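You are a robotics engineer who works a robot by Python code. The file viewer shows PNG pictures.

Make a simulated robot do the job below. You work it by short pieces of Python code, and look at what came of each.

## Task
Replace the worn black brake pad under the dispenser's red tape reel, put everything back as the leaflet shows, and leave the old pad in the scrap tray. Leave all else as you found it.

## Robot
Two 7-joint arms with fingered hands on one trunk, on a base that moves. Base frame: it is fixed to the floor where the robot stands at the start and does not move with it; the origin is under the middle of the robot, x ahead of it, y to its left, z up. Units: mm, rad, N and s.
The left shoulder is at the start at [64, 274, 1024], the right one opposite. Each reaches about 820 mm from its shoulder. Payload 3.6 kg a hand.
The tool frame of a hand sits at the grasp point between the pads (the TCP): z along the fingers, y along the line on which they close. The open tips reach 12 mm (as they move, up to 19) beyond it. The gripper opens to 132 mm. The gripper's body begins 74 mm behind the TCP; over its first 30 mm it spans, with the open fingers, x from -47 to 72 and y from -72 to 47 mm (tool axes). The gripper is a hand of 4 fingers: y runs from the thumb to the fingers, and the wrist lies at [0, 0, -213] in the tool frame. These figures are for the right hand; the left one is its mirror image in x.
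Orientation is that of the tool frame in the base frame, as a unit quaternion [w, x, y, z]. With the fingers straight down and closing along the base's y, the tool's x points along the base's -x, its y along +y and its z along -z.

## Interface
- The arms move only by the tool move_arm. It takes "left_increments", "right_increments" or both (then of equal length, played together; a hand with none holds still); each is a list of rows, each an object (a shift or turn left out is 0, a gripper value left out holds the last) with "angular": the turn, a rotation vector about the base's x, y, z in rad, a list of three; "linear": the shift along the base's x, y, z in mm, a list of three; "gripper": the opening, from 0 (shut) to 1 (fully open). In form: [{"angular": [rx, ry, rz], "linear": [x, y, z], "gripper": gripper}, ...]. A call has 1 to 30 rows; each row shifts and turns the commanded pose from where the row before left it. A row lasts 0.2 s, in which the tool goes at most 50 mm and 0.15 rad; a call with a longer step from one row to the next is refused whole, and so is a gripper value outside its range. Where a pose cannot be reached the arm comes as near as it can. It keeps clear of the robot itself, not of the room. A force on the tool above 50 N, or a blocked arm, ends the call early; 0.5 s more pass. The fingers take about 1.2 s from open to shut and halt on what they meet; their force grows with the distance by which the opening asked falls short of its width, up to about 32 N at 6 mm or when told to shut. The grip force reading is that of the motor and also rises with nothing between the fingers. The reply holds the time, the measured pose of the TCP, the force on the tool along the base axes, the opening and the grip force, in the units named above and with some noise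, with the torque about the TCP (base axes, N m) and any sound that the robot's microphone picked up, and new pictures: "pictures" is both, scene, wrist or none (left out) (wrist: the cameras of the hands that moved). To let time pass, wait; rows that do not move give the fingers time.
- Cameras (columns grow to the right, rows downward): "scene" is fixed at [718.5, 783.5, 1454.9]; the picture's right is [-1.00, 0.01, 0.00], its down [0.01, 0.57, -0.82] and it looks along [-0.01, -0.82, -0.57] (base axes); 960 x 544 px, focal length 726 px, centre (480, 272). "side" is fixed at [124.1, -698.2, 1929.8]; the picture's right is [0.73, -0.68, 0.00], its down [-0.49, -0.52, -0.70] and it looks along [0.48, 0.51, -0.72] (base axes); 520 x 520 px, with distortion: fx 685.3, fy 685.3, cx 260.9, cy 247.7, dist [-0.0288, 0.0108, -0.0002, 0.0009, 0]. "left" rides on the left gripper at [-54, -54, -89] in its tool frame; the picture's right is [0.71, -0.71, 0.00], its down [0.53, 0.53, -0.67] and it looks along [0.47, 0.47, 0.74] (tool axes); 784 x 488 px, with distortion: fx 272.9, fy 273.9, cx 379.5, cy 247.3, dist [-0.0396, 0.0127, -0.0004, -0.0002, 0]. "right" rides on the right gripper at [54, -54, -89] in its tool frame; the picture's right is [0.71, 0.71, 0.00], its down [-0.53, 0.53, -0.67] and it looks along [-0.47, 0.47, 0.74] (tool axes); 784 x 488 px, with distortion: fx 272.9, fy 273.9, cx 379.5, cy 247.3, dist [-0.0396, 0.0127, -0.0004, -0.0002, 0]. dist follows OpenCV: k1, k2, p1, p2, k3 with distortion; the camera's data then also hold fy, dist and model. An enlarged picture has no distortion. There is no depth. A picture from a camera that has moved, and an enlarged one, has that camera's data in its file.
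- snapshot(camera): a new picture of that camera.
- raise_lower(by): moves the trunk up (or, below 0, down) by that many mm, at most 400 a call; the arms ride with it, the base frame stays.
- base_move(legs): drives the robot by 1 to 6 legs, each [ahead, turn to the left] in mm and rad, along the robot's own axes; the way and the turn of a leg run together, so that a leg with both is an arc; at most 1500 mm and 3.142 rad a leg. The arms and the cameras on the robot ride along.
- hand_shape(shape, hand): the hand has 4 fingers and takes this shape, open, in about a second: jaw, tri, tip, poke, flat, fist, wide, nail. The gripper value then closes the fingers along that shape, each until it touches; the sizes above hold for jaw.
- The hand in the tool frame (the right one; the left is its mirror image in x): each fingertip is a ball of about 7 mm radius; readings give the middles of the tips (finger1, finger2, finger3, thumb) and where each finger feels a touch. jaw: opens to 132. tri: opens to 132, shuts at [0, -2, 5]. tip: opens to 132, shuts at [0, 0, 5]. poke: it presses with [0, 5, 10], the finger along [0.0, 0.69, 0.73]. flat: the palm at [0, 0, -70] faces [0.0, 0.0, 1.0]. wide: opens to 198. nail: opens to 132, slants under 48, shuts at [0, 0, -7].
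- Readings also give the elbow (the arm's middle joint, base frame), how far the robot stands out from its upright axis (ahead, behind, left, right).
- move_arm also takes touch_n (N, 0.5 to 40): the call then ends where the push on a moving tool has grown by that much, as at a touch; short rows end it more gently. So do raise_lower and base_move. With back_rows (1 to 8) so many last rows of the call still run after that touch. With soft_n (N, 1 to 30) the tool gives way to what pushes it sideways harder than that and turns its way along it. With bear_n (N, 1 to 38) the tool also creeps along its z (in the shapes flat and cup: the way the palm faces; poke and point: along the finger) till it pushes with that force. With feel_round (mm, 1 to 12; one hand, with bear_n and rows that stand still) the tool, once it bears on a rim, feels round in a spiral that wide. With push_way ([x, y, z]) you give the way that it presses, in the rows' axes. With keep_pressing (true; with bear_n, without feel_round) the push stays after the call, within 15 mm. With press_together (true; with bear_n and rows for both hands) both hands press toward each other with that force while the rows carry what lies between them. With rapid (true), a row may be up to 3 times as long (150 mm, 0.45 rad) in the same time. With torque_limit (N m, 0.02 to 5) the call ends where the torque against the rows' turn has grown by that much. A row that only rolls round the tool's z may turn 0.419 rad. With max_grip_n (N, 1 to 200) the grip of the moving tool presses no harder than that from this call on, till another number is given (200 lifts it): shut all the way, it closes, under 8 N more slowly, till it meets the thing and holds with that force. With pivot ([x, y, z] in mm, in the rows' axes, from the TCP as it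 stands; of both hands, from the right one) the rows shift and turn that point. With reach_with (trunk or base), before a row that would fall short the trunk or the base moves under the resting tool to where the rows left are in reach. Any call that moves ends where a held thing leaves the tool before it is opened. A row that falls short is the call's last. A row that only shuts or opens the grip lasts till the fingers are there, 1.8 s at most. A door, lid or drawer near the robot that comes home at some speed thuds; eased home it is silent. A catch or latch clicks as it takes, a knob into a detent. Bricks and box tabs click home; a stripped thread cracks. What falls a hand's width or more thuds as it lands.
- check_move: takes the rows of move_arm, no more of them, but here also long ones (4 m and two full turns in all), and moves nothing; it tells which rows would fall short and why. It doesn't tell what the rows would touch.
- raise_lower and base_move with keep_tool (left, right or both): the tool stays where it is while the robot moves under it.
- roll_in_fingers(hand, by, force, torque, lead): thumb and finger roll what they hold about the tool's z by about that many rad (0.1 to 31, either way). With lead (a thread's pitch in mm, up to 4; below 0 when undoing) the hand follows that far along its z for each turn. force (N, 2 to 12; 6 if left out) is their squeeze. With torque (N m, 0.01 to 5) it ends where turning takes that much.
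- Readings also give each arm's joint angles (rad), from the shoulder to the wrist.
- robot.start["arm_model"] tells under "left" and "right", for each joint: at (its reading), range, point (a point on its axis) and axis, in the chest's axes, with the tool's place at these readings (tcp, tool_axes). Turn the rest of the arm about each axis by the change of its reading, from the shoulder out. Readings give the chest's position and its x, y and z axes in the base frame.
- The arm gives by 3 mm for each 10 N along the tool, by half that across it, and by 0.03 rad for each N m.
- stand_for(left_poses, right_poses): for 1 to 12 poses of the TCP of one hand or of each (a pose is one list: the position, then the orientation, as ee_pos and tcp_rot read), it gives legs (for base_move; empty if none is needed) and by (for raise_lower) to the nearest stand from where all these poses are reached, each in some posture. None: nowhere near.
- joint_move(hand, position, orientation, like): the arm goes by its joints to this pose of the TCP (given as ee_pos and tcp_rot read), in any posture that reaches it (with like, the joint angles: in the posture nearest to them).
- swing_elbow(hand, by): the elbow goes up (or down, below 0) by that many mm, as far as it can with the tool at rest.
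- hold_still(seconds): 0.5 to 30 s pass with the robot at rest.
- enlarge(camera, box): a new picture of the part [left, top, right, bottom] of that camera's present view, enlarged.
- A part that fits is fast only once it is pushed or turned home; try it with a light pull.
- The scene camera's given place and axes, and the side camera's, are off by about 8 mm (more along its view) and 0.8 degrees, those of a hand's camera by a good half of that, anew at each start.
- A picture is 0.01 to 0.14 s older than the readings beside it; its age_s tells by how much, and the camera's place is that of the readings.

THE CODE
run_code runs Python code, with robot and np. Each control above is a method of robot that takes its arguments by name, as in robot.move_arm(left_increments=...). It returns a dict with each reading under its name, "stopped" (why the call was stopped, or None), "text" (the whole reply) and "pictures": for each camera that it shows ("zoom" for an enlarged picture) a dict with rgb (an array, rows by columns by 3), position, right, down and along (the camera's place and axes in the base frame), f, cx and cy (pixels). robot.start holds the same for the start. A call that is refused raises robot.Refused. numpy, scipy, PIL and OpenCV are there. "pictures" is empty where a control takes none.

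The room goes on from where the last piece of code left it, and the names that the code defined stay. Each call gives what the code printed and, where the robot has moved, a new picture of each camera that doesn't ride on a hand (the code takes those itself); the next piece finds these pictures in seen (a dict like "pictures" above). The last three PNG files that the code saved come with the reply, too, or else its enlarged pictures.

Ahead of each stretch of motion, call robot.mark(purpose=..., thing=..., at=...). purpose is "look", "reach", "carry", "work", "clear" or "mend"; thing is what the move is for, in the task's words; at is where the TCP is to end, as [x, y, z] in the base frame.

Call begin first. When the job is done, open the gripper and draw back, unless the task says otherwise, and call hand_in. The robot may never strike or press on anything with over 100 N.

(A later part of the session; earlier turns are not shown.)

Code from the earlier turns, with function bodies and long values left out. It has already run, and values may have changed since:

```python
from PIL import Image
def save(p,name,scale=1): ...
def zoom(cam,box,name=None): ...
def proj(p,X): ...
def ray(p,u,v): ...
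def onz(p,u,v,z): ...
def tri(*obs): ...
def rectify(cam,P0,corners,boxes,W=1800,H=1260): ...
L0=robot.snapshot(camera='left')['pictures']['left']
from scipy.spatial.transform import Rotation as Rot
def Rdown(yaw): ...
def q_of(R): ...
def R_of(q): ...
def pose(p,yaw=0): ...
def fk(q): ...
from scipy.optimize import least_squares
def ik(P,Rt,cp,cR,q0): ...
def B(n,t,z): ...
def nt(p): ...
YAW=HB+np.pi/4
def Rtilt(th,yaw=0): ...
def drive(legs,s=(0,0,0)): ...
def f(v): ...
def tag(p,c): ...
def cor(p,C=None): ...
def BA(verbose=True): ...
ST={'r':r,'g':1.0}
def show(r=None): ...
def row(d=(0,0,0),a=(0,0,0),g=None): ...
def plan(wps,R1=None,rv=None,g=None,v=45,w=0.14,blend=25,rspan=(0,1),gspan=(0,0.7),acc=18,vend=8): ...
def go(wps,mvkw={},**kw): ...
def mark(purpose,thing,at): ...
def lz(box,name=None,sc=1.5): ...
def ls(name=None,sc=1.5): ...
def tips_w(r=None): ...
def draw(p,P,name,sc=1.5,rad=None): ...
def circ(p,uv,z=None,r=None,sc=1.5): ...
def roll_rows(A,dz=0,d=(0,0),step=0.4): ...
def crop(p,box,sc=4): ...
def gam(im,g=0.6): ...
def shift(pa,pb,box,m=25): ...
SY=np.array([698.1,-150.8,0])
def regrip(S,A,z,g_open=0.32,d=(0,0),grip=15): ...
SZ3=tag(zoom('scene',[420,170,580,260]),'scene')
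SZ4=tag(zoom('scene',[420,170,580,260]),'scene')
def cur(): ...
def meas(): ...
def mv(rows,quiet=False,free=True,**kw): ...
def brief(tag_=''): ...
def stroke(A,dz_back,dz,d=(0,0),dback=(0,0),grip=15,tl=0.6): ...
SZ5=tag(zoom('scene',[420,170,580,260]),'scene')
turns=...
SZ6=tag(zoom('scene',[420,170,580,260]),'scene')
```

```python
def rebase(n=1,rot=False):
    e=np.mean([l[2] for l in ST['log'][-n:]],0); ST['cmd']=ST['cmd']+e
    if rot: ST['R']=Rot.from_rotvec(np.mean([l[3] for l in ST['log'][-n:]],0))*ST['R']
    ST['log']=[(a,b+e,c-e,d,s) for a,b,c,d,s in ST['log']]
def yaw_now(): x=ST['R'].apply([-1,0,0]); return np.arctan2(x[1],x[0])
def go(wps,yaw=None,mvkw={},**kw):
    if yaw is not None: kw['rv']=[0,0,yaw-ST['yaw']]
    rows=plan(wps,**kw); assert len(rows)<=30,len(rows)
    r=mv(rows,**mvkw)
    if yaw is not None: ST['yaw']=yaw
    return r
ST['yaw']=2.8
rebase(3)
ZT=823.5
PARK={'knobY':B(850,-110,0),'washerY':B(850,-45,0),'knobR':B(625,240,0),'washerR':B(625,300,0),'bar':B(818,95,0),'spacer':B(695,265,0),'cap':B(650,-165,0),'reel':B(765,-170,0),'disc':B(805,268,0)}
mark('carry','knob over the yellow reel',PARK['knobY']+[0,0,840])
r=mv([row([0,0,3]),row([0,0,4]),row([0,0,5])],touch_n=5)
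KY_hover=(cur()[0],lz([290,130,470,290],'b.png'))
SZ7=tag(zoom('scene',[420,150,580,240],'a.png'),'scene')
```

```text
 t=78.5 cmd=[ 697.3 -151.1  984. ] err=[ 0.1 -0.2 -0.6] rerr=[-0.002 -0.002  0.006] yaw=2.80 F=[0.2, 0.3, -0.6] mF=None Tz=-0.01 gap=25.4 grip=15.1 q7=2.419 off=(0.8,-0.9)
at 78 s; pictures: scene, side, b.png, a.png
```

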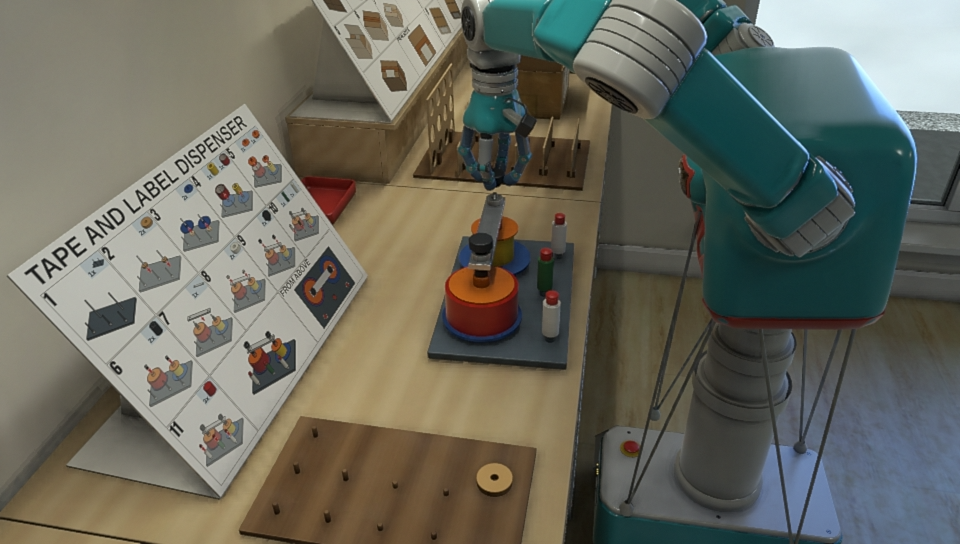

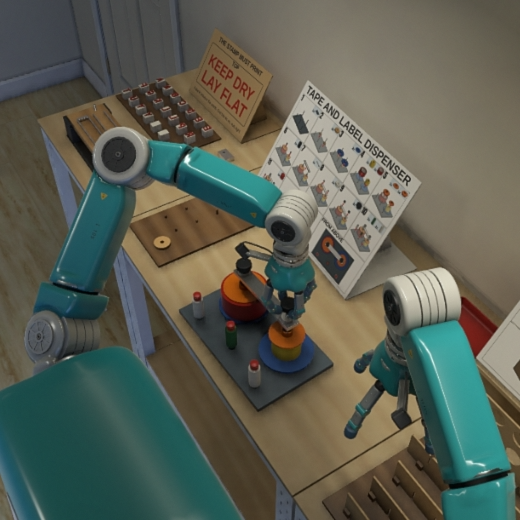

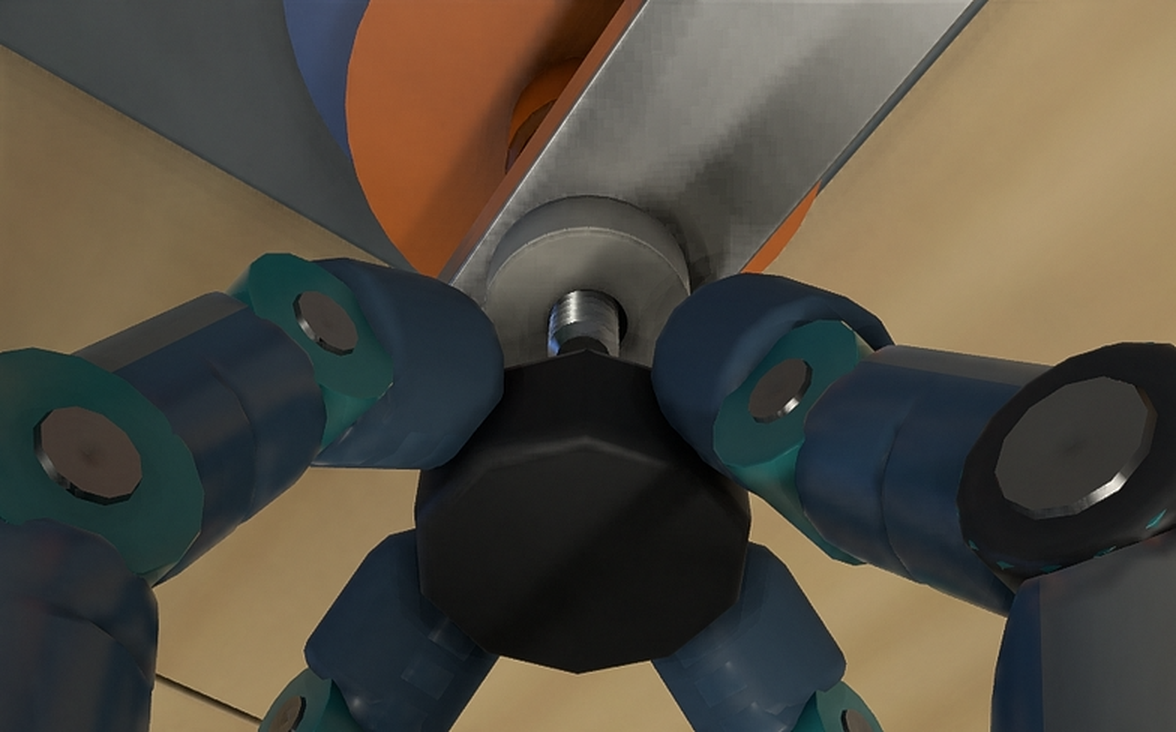

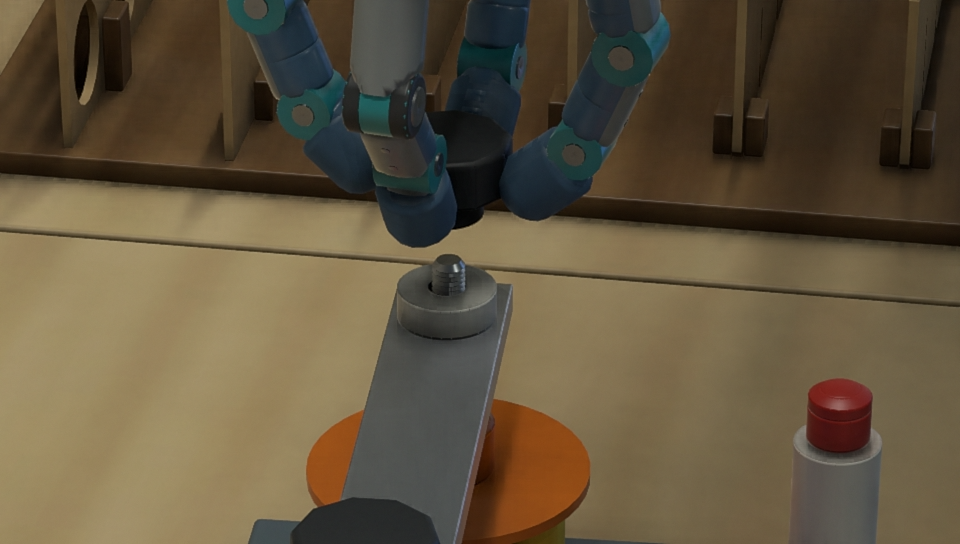

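```python
P=PARK['knobY']
go([P+[0,0,990],P+[0,0,846]],yaw=1.5,blend=110)
r=mv([row([0,0,-2])]*7,touch_n=2.5)
print(r['text'][:400])
D1=lz([290,130,470,290],'a.png')
```

```text
t=81.0 cmd=[ 814.7 -266.1  846. ] err=[-0.7  0.6  0.4] rerr=[-0.     0.    -0.001] yaw=1.50 F=[-0.4, 0.6, -0.5] mF=None Tz=0.0 gap=25.2 grip=15.4 q7=0.972 off=(1.3,-0.9)
STOPPED: stopped in row 7 (left hand): the force on the tool changed by as much as was asked; the commanded pose now lies on the row's line, as far along as the tool got | off [-1.4 -0.7  4.2] [-0.001  0.001  0.001]
 t=82.8 cmd=[ 814.7 -266.1  832. ] err=[-1.4 -0.7  4.2] rerr=[-0.001  0.001  0.001] yaw=1.50 F=[0.8, 0.2, 0.3] mF=None Tz=0.01 gap=25.2 grip=15.2 q7=0.979 off=(1.3,-0.9)
clock: 82.8
left_ee_pos: [813.3, -266.8, 836.2]
left_tcp_rot: [-0.001, -0.682, 0.731, 0.0]
left_force: [0.8, 0.2, 0.3]
left_torque: [0.01, 0.05, 0.01]
left_finger_gap: 25.2
left_grip_force: 15.2
left_shape: jaw
left_fingertips: [[-18.2, 0.4, 5.0], [0.1, 17.7, 5.2], [20.8, 0.4, 5.5], [0.4, -19.5, 5.6]]
left_touch: [[-15.5, 0.2, 5.1], [-0.1, 15.4, 5.1], [17.0, 0.1, 5.1], [0.1, -15.5, 5.5]]
left_join
at 83 s; pictures: scene, side, a.png
```

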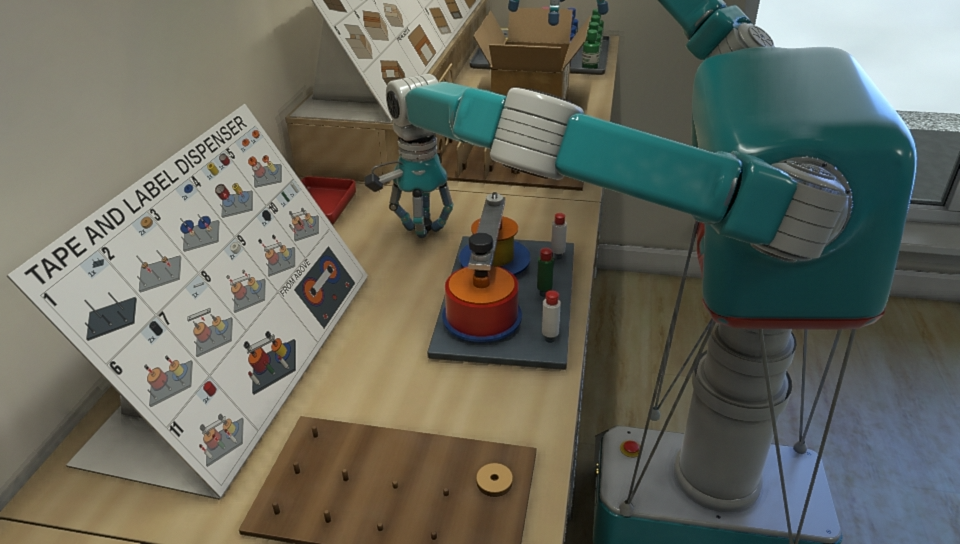

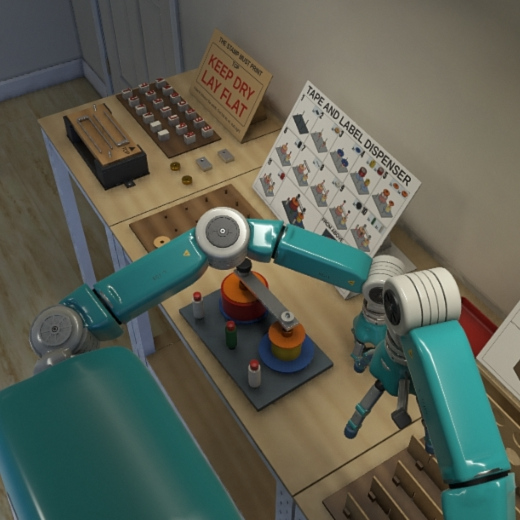

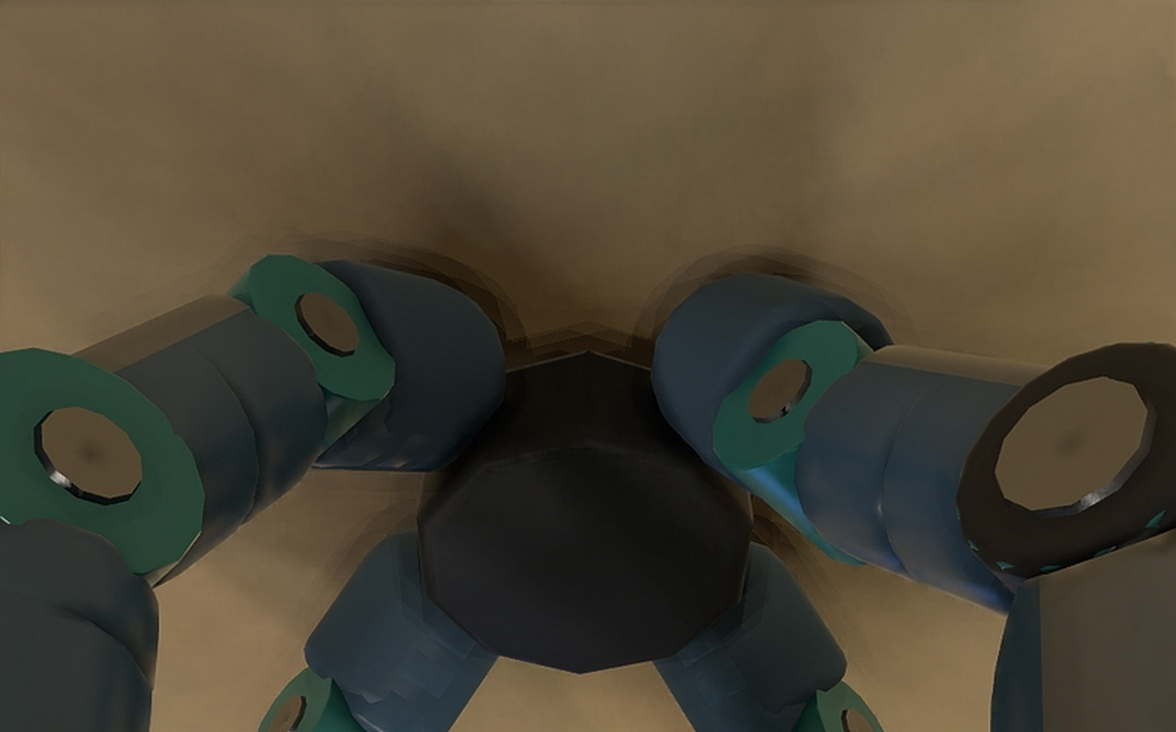

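```python
ST['cmd'][2]=836.0
REC={'knobY':{'park':(ST['cmd'].copy(),1.5),'pic':D1}}
print('knob in hand',circ(D1,[(418,523),(425,592),(497,655),(580,673),(660,657),(741,597),(752,523)],r=16),D1['position'])
print('washer',circ(KY_hover[1],[(490,285),(510,253),(545,232),(588,226),(630,233),(668,258),(688,290)],r=12),KY_hover[0])
mark('clear','knob over the yellow reel',P+[0,0,870])
mv([row(g=0.32)],quiet=True)
mark('reach','washer over the yellow reel',SY+[0,0,953])
SY=np.array([697.6,-150.7,0])
go([P+[0,0,995],SY+[0,0,1000],SY+[0,0,978]],yaw=YAW,blend=[100,25],g=0.29,gspan=(0.4,1))
E1=lz([310,150,450,260],'a.png')
```

```text
knob in hand (array([ 813.99, -270.94,  839.28,   16.  ]), np.float64(0.33)) [ 872.8 -218.7  925. ]
washer (array([ 697.8 , -151.56,  948.19,   12.  ]), np.float64(0.12)) [ 697.3        -151.1         984.03333333]
 t=86.4 cmd=[ 697.6 -150.7  978. ] err=[ 0.8 -0.2  0.5] rerr=[-0.     0.    -0.002] yaw=0.60 F=[-0.1, 0.8, 0.4] mF=None Tz=-0.03 gap=37.9 grip=0.1 q7=0.361 off=(0.2,0.0)
at 86 s; pictures: scene, side, a.png
```

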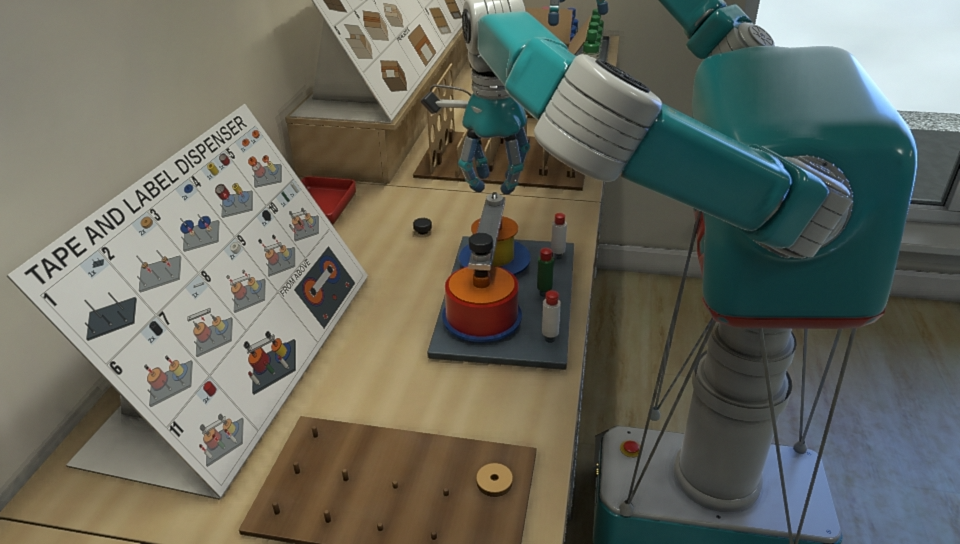

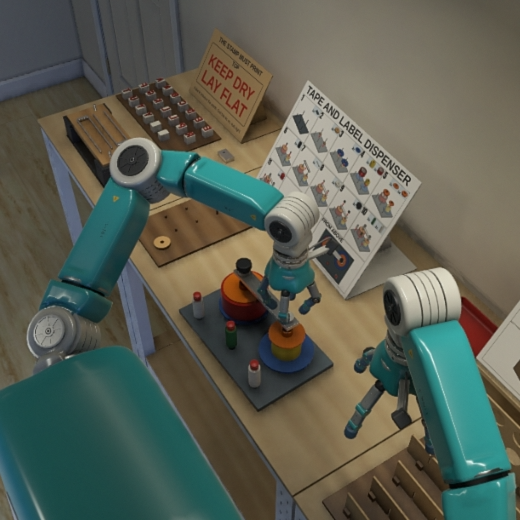

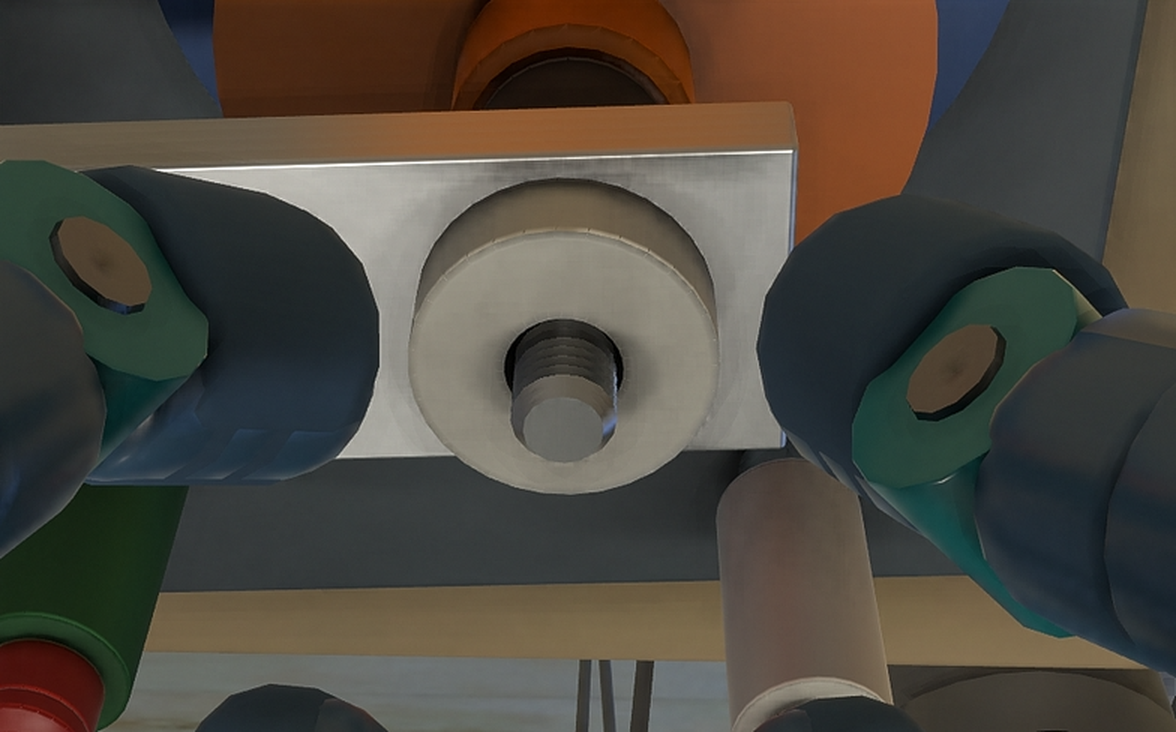

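```python
Rs=R_of(robot.start['left_tcp_rot'])
CAM_T=np.array([-54,-54,-89.]); 
Mt=np.stack([Rs.inv().apply(L0[a]) for a in('right','down','along')],1); print(Mt.round(4),Rs.inv().apply(L0['position']-np.array(robot.start['left_ee_pos'])))
al=np.array([0.4717,0.4717,0.745]); al/=np.linalg.norm(al); ri=np.array([1,-1,0])/2**.5; MT=np.stack([ri,np.cross(al,ri),al],1)
def setpose(p,P,R):
    p['raw_position']=p.get('raw_position',p['position']); p['position']=P+R.apply(CAM_T); p['right'],p['down'],p['along']=R.apply(MT.T); p['tcp']=P.copy(); p['R']=R; return p
def lz(box,name=None,sc=1.5):
    p=setpose(tag(zoom('left',box),'left'),*cur())
    if name: save(p,name,sc)
    return p
def ls(name=None,sc=1.5):
    p=setpose(tag(robot.snapshot(camera='left')['pictures']['left'],'left'),*cur())
    if name: save(p,name,sc)
    return p
setpose(E1,*cur()); print(E1['raw_position']-E1['position'])
setpose(D1,REC['knobY']['park'][0],Rdown(1.5)); setpose(KY_hover[1],KY_hover[0],Rdown(2.8))
w=[(409,362),(420,305),(470,255),(563,228),(650,250),(703,300),(719,360),(690,440),(620,486),(565,494),(500,481),(440,438)]
print('washer',circ(E1,w,r=12)); print('hole',circ(E1,[(504,370),(525,332),(564,319),(605,333),(623,370)],z=948.3))
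print('tip',circ(E1,[(522,430),(563,398),(603,430),(563,462)],z=956.3))
print('knob in hand',circ(D1,[(418,523),(425,592),(497,655),(580,673),(660,657),(741,597),(752,523)],r=16))
print('washer',circ(KY_hover[1],[(490,285),(510,253),(545,232),(588,226),(630,233),(668,258),(688,290)],r=12))
print('bar',[nt(onz(cor(E1),u/1.5,v/1.5,940.3)) for u,v in [(795,151),(783,446),(345,456),(160,169)]])
```

```text
[[ 0.7079  0.5258  0.4715]
 [-0.7063  0.5257  0.474 ]
 [ 0.0013 -0.6686  0.7436]] [-53.02189378 -54.3        -89.10622189]
[-0.53617074  0.29764349 -0.6       ]
washer (array([ 698.27, -150.04,  948.99,   12.  ]), np.float64(0.14))
hole (array([ 697.64, -149.87,  948.3 ,    4.6 ]), np.float64(0.06))
tip (array([ 697.66, -149.9 ,  956.3 ,    2.94]), np.float64(0.06))
knob in hand (array([ 935.59, -164.07, 1010.17,   16.  ]), np.float64(0.32))
washer (array([ 697.89, -150.2 ,  949.65,   12.  ]), np.float64(0.12))
bar [array([727.8, -34.9, 940.3]), array([700.6, -36.1, 940.3]), array([699.2,   1.4, 940.3]), array([725.9,  13.2, 940.3])]
at 86 s; pictures: none, as the robot has not moved
```

```python
def circ(p,uv,z=None,r=None,sc=1.5):
    q=cor(p); uv=np.array(uv,float)/sc
    def f(v):
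        zz=z if z is not None else v[2]; rr=r if r is not None else v[3]
        P=np.array([onz(q,a,b,zz) for a,b in uv]); return np.r_[np.linalg.norm(P[:,:2]-v[:2],axis=1)-rr,1e-4*(v[2:]-v0[2:])]
    z0=z if z is not None else q['position'][2]-90
    P=np.array([onz(q,a,b,z0) for a,b in uv]); c=P.mean(0); v0=np.r_[c[:2],z0,r or np.linalg.norm(P-c,axis=1).mean()]
    s=least_squares(f,v0); return s.x.round(2),float(np.abs(s.fun).max().round(2))
print('knob in hand',circ(D1,[(418,523),(425,592),(497,655),(580,673),(660,657),(741,597),(752,523)],r=16),D1['tcp'])
SY=np.array([697.8,-150.1,0])
go([SY+[0,0,953]])
mv([row(g=0.0),row(),row()],max_grip_n=8)
print(ST['r']['left_fingertips'],ST['r'].get('left_touch'))
E2=lz([310,190,450,300],'a.png')
SZ8=tag(zoom('scene',[420,150,580,240],'b.png'),'scene')
```

```text
knob in hand (array([ 813.72, -268.1 ,  839.06,   16.  ]), 0.32) [ 814.7311091  -266.10753441  836.        ]
 t=87.5 cmd=[ 697.8 -150.1  953. ] err=[-0.5 -0.5  0.2] rerr=[-0.     0.     0.001] yaw=0.60 F=[0.0, 0.6, -0.6] mF=None Tz=0.0 gap=37.9 grip=0.1 q7=0.38 off=(0.2,0.0)
 t=89.2 cmd=[ 697.8 -150.1  953. ] err=[ 0.6 -0.6  1.2] rerr=[-0.     0.     0.001] yaw=0.60 F=[0.8, -0.8, 2.9] mF=[0.51, -0.4, 0.61] Tz=0.01 gap=15.2 grip=8.1 q7=0.379 off=(0.8,0.3)
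[[-14.8, 0.1, 4.4], [-0.2, 15.7, 5.8], [16.4, -0.1, 5.2], [-0.2, -15.1, 6.0]] [[-11.6, 0.7, 7.1], [0.8, 13.5, 6.8], [12.8, -0.5, 7.1], [-1.7, -10.4, 7.3]]
at 89 s; pictures: scene, side, a.png, b.png
```

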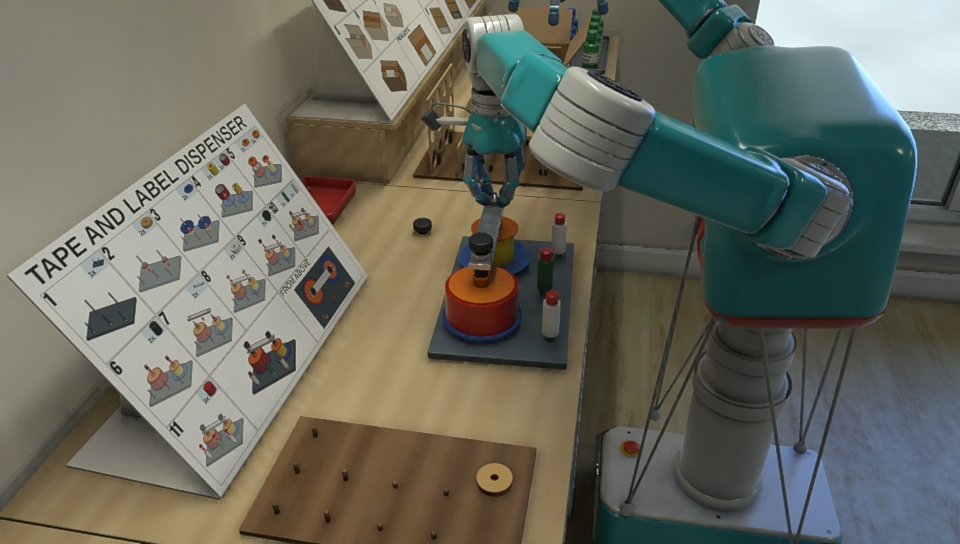

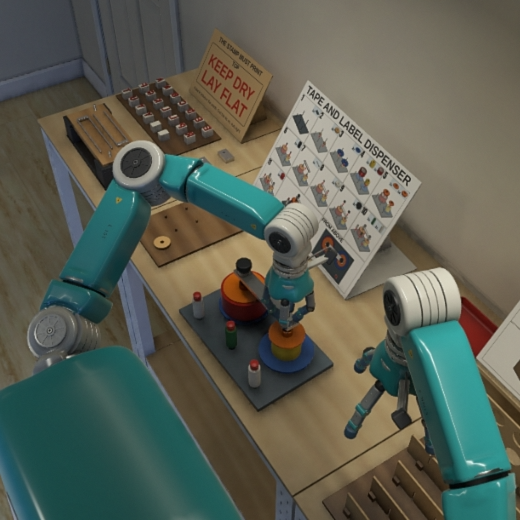

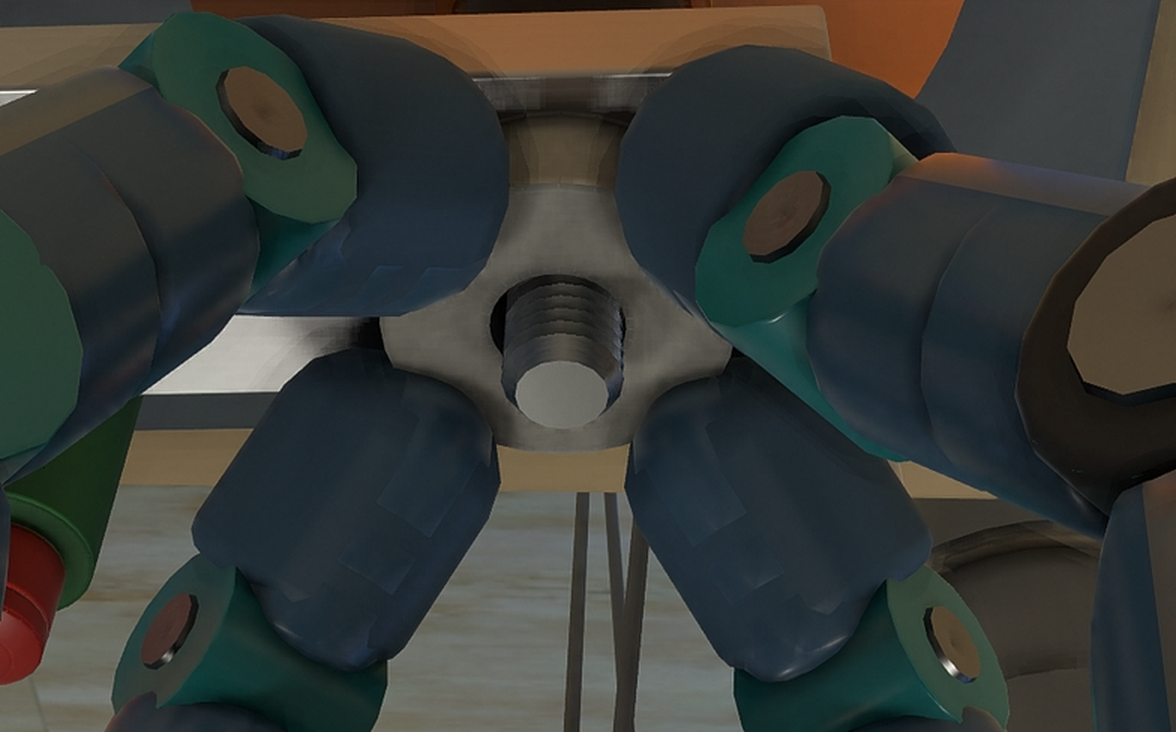

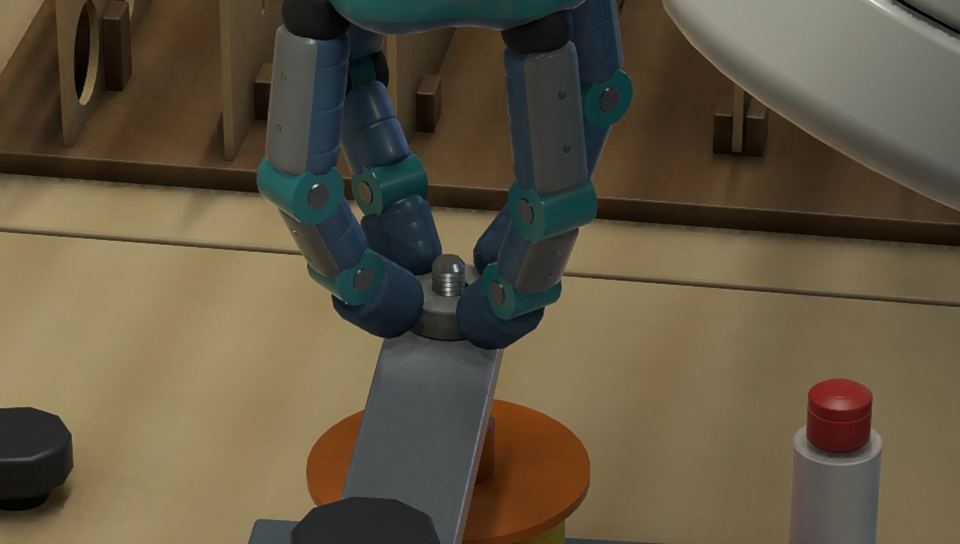

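```python
P=PARK['washerY']
mark('carry','washer over the yellow reel',P+[0,0,834])
mv([row([0,0,3]),row([0,0,6]),row([0,0,8]),row([0,0,8])])
E3=lz([310,190,450,300],'a.png'); E3b=lz([310,150,450,260])
SZ9=tag(zoom('scene',[420,150,580,240],'b.png'),'scene')
print(ST['r'].get('left_touch'))
```

```text
t=90.4 cmd=[ 697.8 -150.1  978. ] err=[-1.  -1.5  0.6] rerr=[-0.     0.     0.001] yaw=0.60 F=[-0.3, 0.0, 0.8] mF=None Tz=-0.02 gap=13.9 grip=7.8 q7=0.365 off=(0.5,0.9)
[[-10.8, 0.3, 11.2], [0.7, 11.2, 10.8], [13.0, -2.0, 11.2], [1.0, -10.7, 11.2]]
at 90 s; pictures: scene, side, a.png, b.png
```

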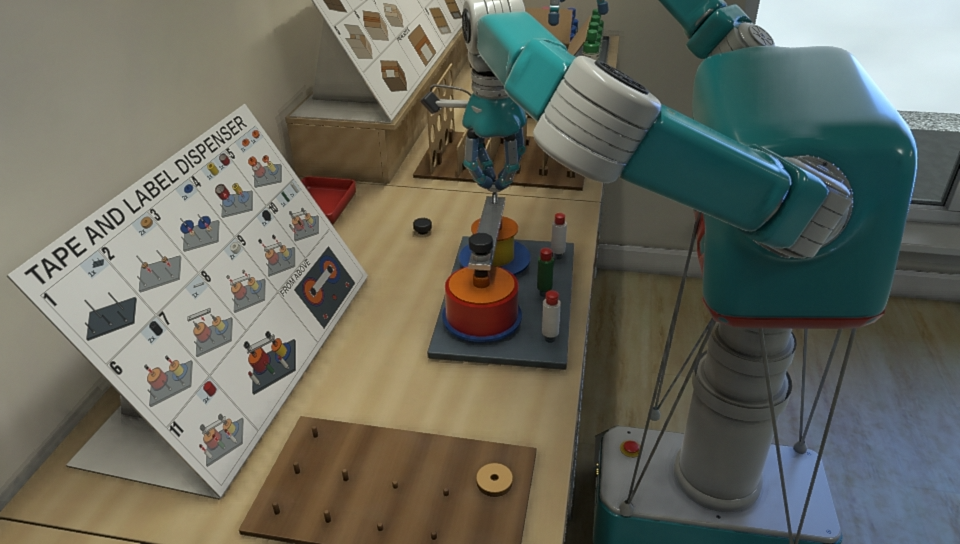

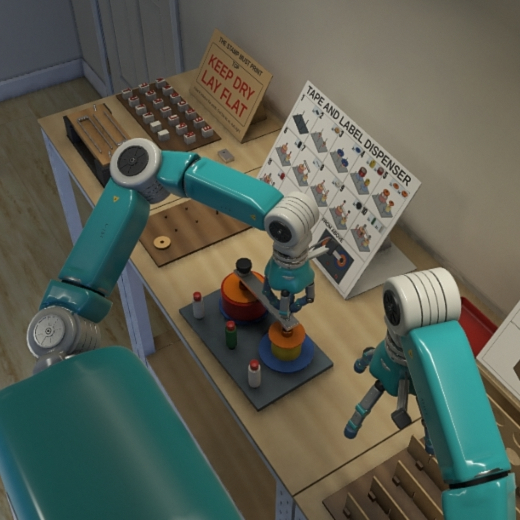

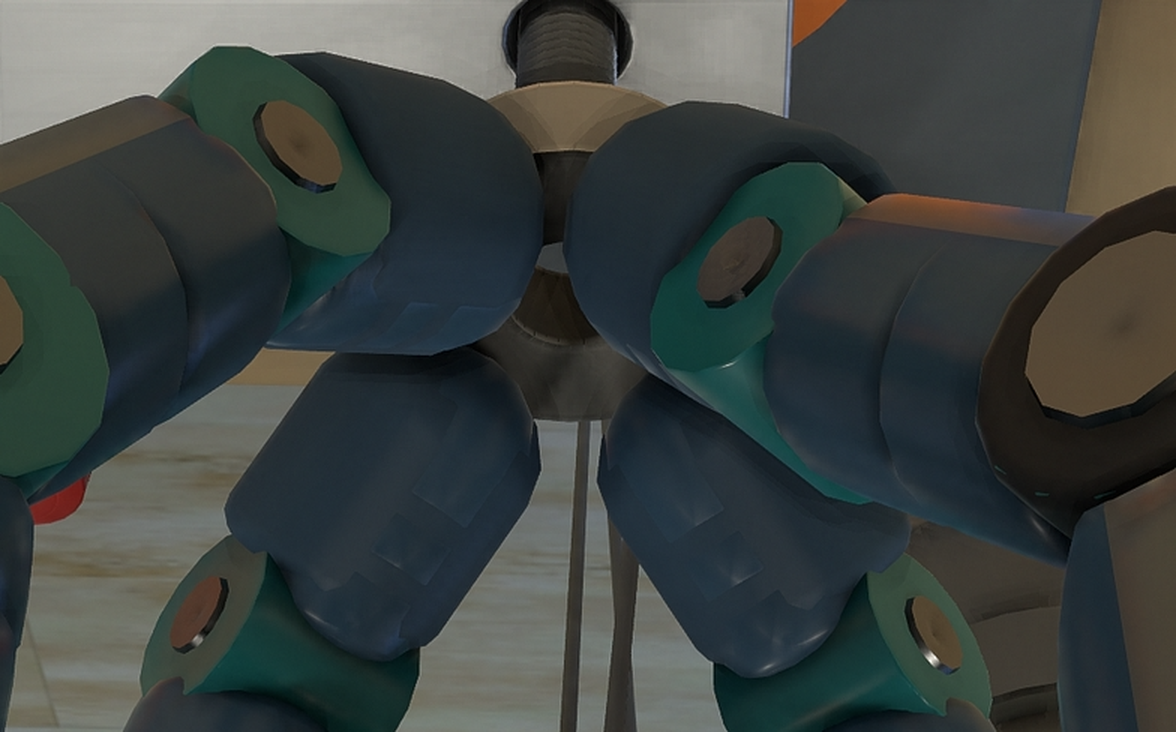

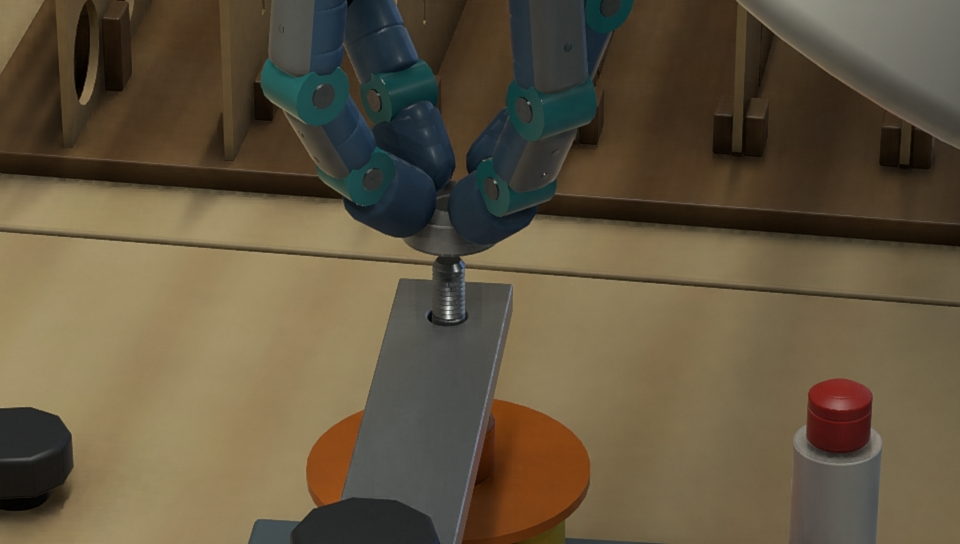

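```python
print(ST['r']['left_fingertips'])
print('washer at grip',circ(E2,[(381,322),(385,355),(395,368),(500,443),(565,450),(628,443),(724,372),(731,347),(512,187),(565,183),(615,189)],r=12))
mark('mend','washer over the yellow reel',SY+[0,0,950])
mv([row([0,0,-3])]*6+[row([0,0,-1.5])],touch_n=2.5)
if ST['r']['stopped']: ST['cmd'][2]=meas()[0][2]
E4=lz([310,190,450,300],'a.png')
SZ9=tag(zoom('scene',[420,150,580,240],'b.png'),'scene')
```

```text
[[-12.1, 0.0, 4.1], [-0.7, 12.0, 2.9], [13.0, 0.0, 4.1], [0.5, -10.2, 4.6]]
washer at grip (array([ 696.13, -148.92,  947.76,   12.  ]), 0.25)
 t=92.3 cmd=[ 697.8 -150.1  958.5] err=[-0.6 -0.6  0.7] rerr=[-0.     0.     0.001] yaw=0.60 F=[0.0, 0.0, -0.3] mF=None Tz=0.0 gap=13.8 grip=7.8 q7=0.379 off=(0.5,0.9)
at 92 s; pictures: scene, side, a.png, b.png
```

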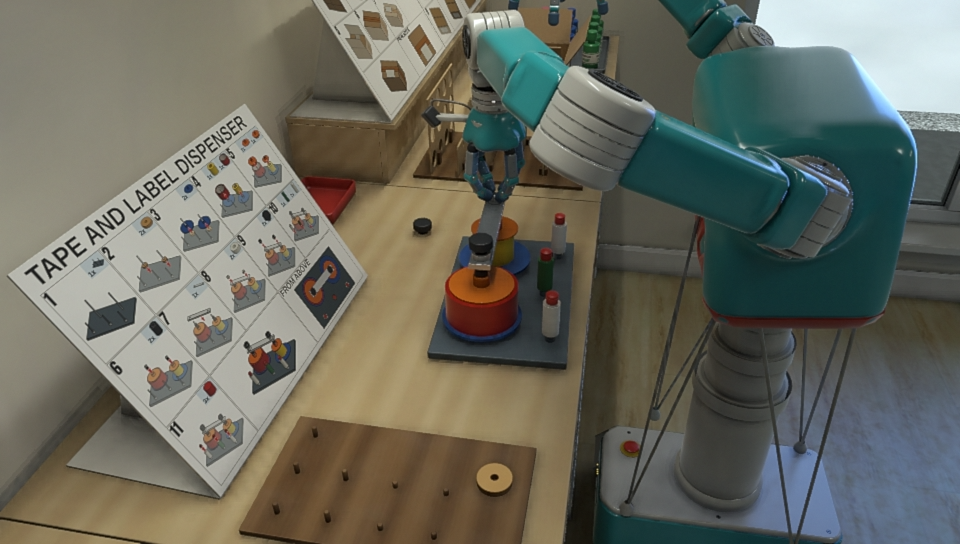

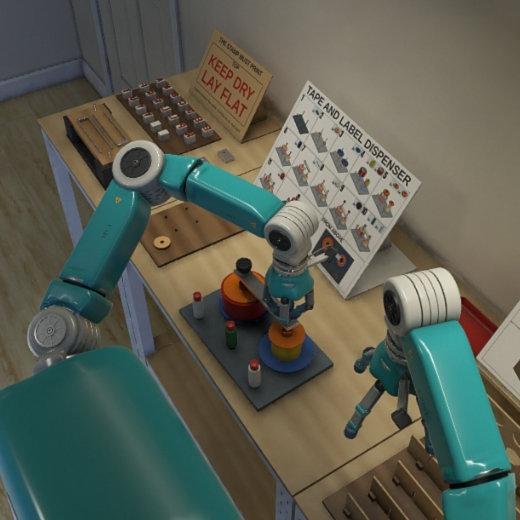

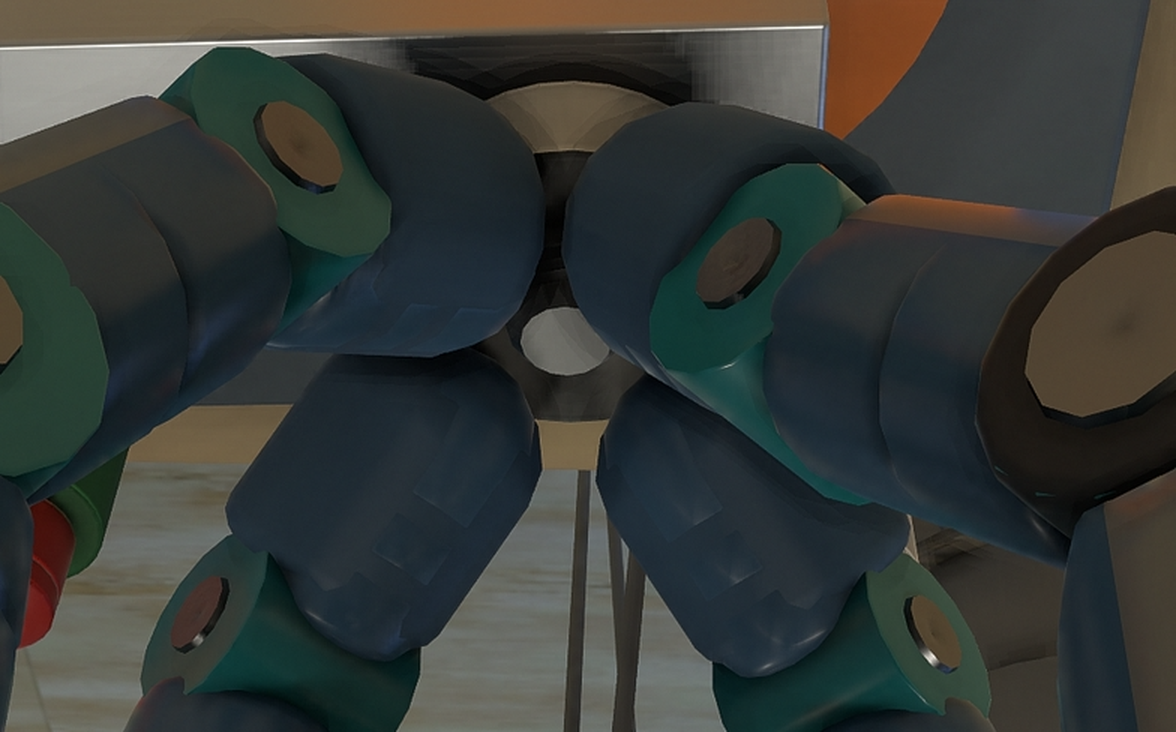

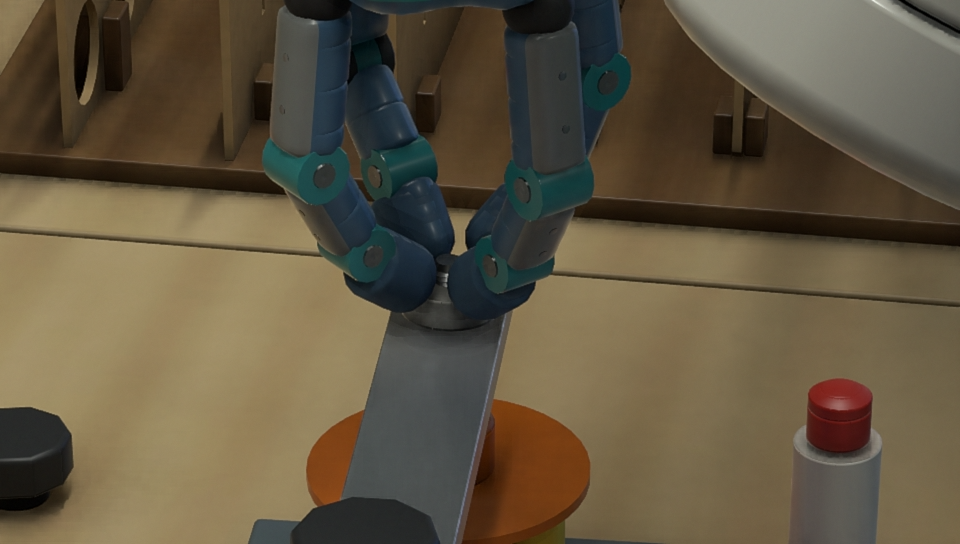

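```python
mv([row([0,0,-2]),row(g=0.27)],quiet=True)
mv([row([0,0,-2])]*3+[row([0,0,-1])],touch_n=2.5)
if ST['r']['stopped']: ST['cmd'][2]=meas()[0][2]
print(ST['r'].get('left_touch'))
mv([row(g=0.0),row(),row()],max_grip_n=6)
print(ST['r']['left_fingertips'],ST['r'].get('left_touch'))
E2=lz([310,190,450,300],'a.png')
SZ8=tag(zoom('scene',[420,150,580,240],'b.png'),'scene')
```

```text
t=94.5 cmd=[ 697.8 -150.1  949.5] err=[-0.7 -1.3  1.6] rerr=[-0.     0.     0.001] yaw=0.60 F=[-0.5, -0.1, 3.6] mF=None Tz=0.04 gap=35.2 grip=0.1 q7=0.386 off=(-0.3,0.3)
None
 t=95.9 cmd=[ 697.8 -150.1  949.5] err=[-1.3 -0.1  3.7] rerr=[-0.     0.     0.001] yaw=0.60 F=[-1.8, 1.5, 6.0] mF=[-0.47, -0.21, 3.53] Tz=-0.02 gap=25.3 grip=1.2 q7=0.384 off=(0.2,-4.2)
[[-22.2, 0.7, 5.5], [0.0, 11.9, 6.5], [22.5, -0.4, 5.1], [1.0, -20.4, 5.2]] None
at 96 s; pictures: scene, side, a.png, b.png
```

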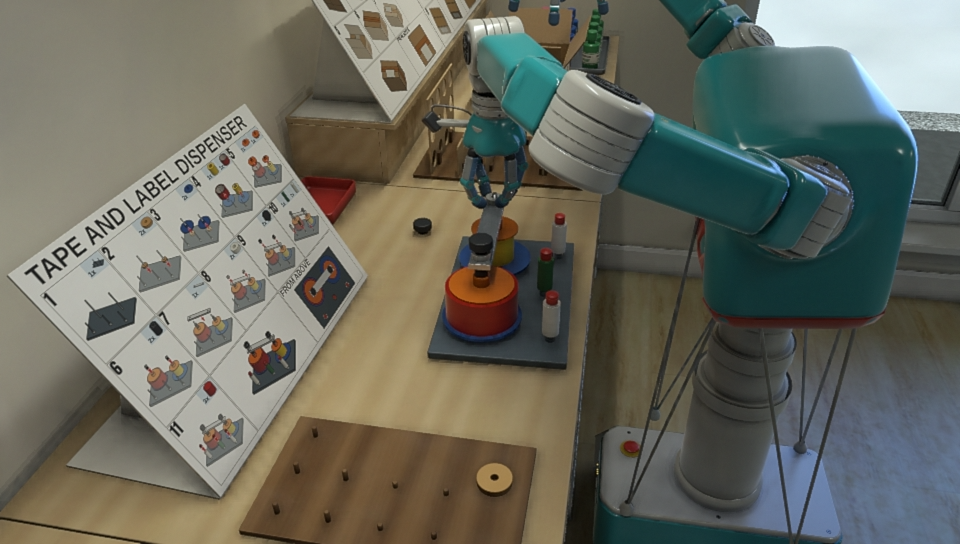

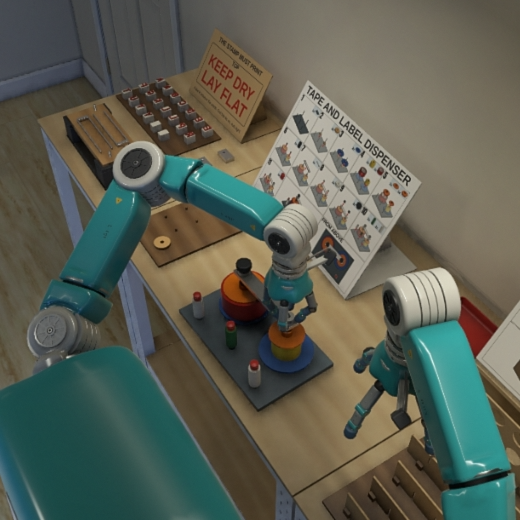

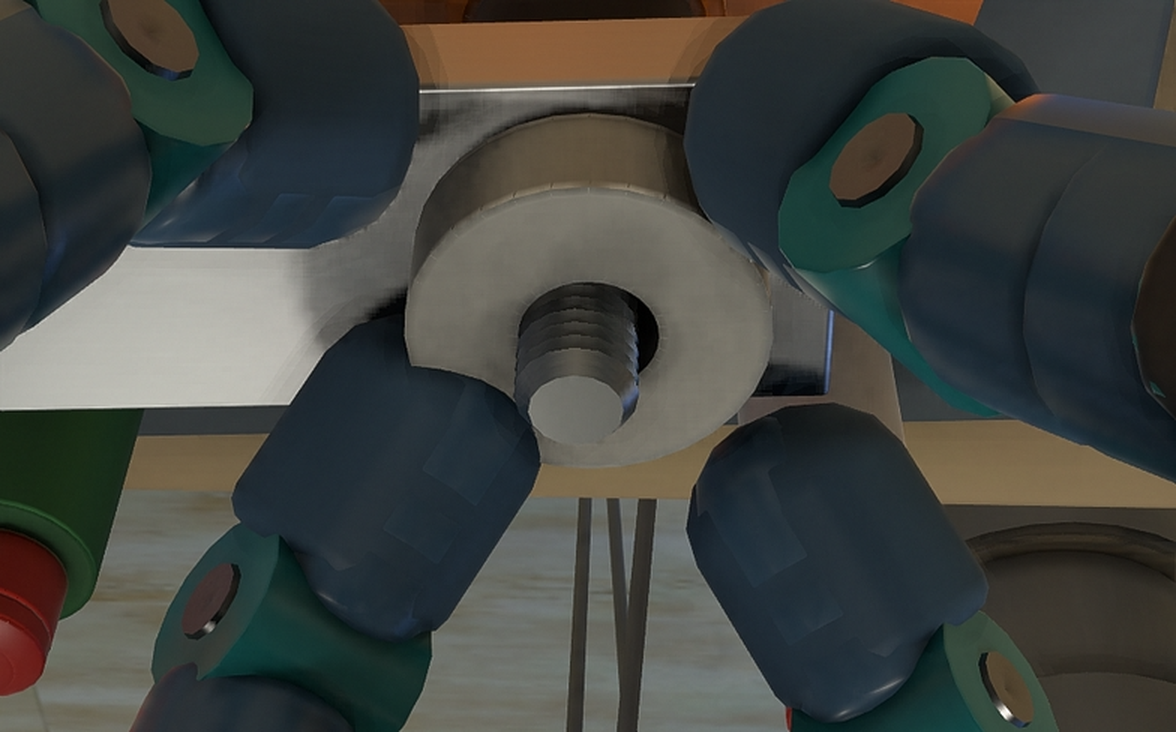

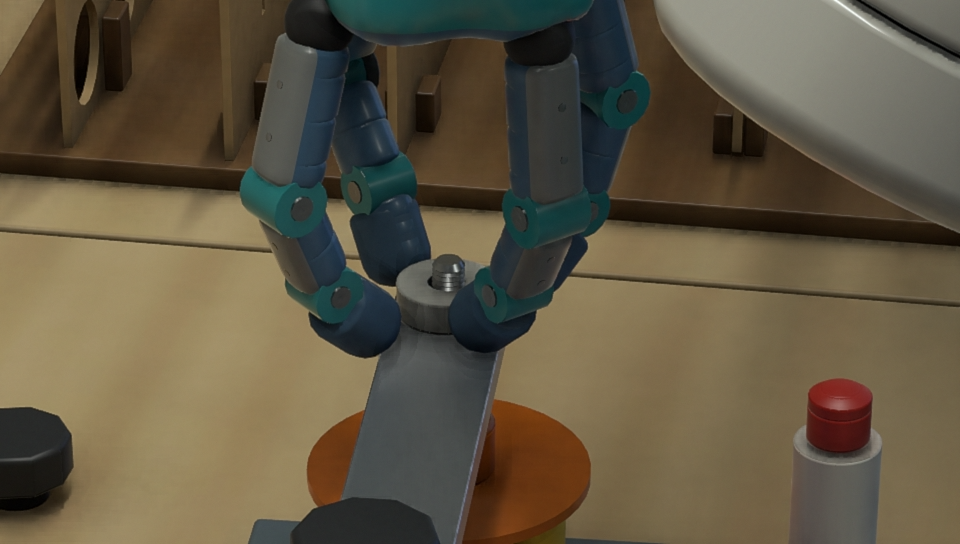

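```python
mv([row([0,0,2],g=0.27),row([0,0,1.3]),row()])
print(ST['r']['left_fingertips'])
```

```text
t=96.8 cmd=[ 697.8 -150.1  952.8] err=[ 0.   0.4 -0.2] rerr=[-0.     0.     0.001] yaw=0.60 F=[-0.1, 0.1, -0.5] mF=None Tz=0.01 gap=36.2 grip=0.0 q7=0.384 off=(0.1,-0.4)
[[-23.7, 0.0, 4.5], [-1.1, 23.2, 5.3], [23.9, 0.1, 5.0], [0.8, -24.0, 5.0]]
at 97 s; pictures: scene, side
```

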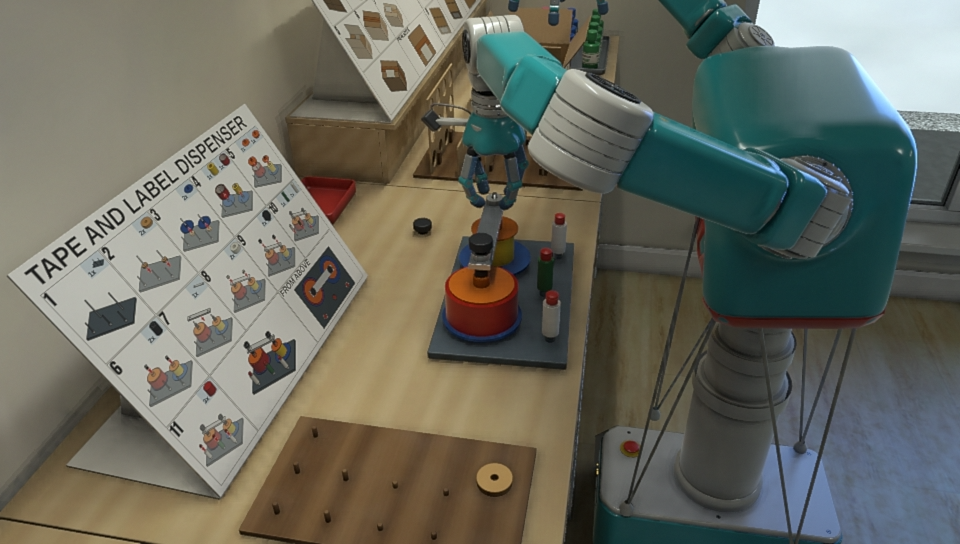

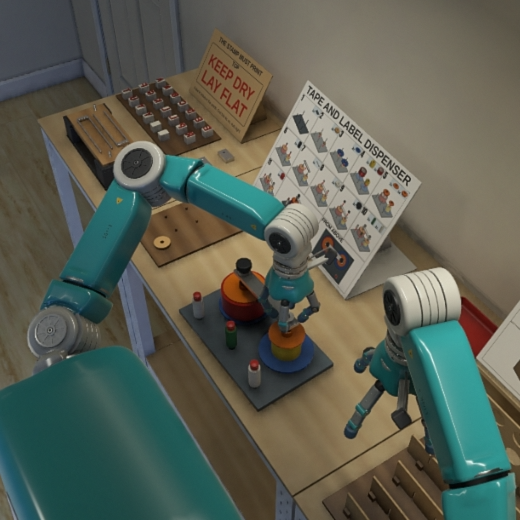

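```python
mv([row([0,0,0.2],g=20.5/132),row(),row(),row()],max_grip_n=4)
print(ST['r']['left_fingertips'],ST['r'].get('left_touch'))
E2=lz([310,190,450,300],'a.png')
```

```text
t=98.5 cmd=[ 697.8 -150.1  953. ] err=[-0.1  0.5 -0.1] rerr=[-0.     0.     0.001] yaw=0.60 F=[0.6, 0.6, -0.1] mF=[-0.15, 0.62, 0.09] Tz=-0.01 gap=23.0 grip=3.5 q7=0.384 off=(-0.2,-1.0)
[[-16.1, 0.3, 3.8], [0.6, 14.8, 4.9], [15.8, 0.2, 3.6], [0.0, -16.8, 4.1]] [[-11.2, 0.3, 5.6], [0.6, 11.9, 6.3], [10.5, 0.5, 5.8], [0.8, -12.8, 6.6]]
at 99 s; pictures: scene, side, a.png
```

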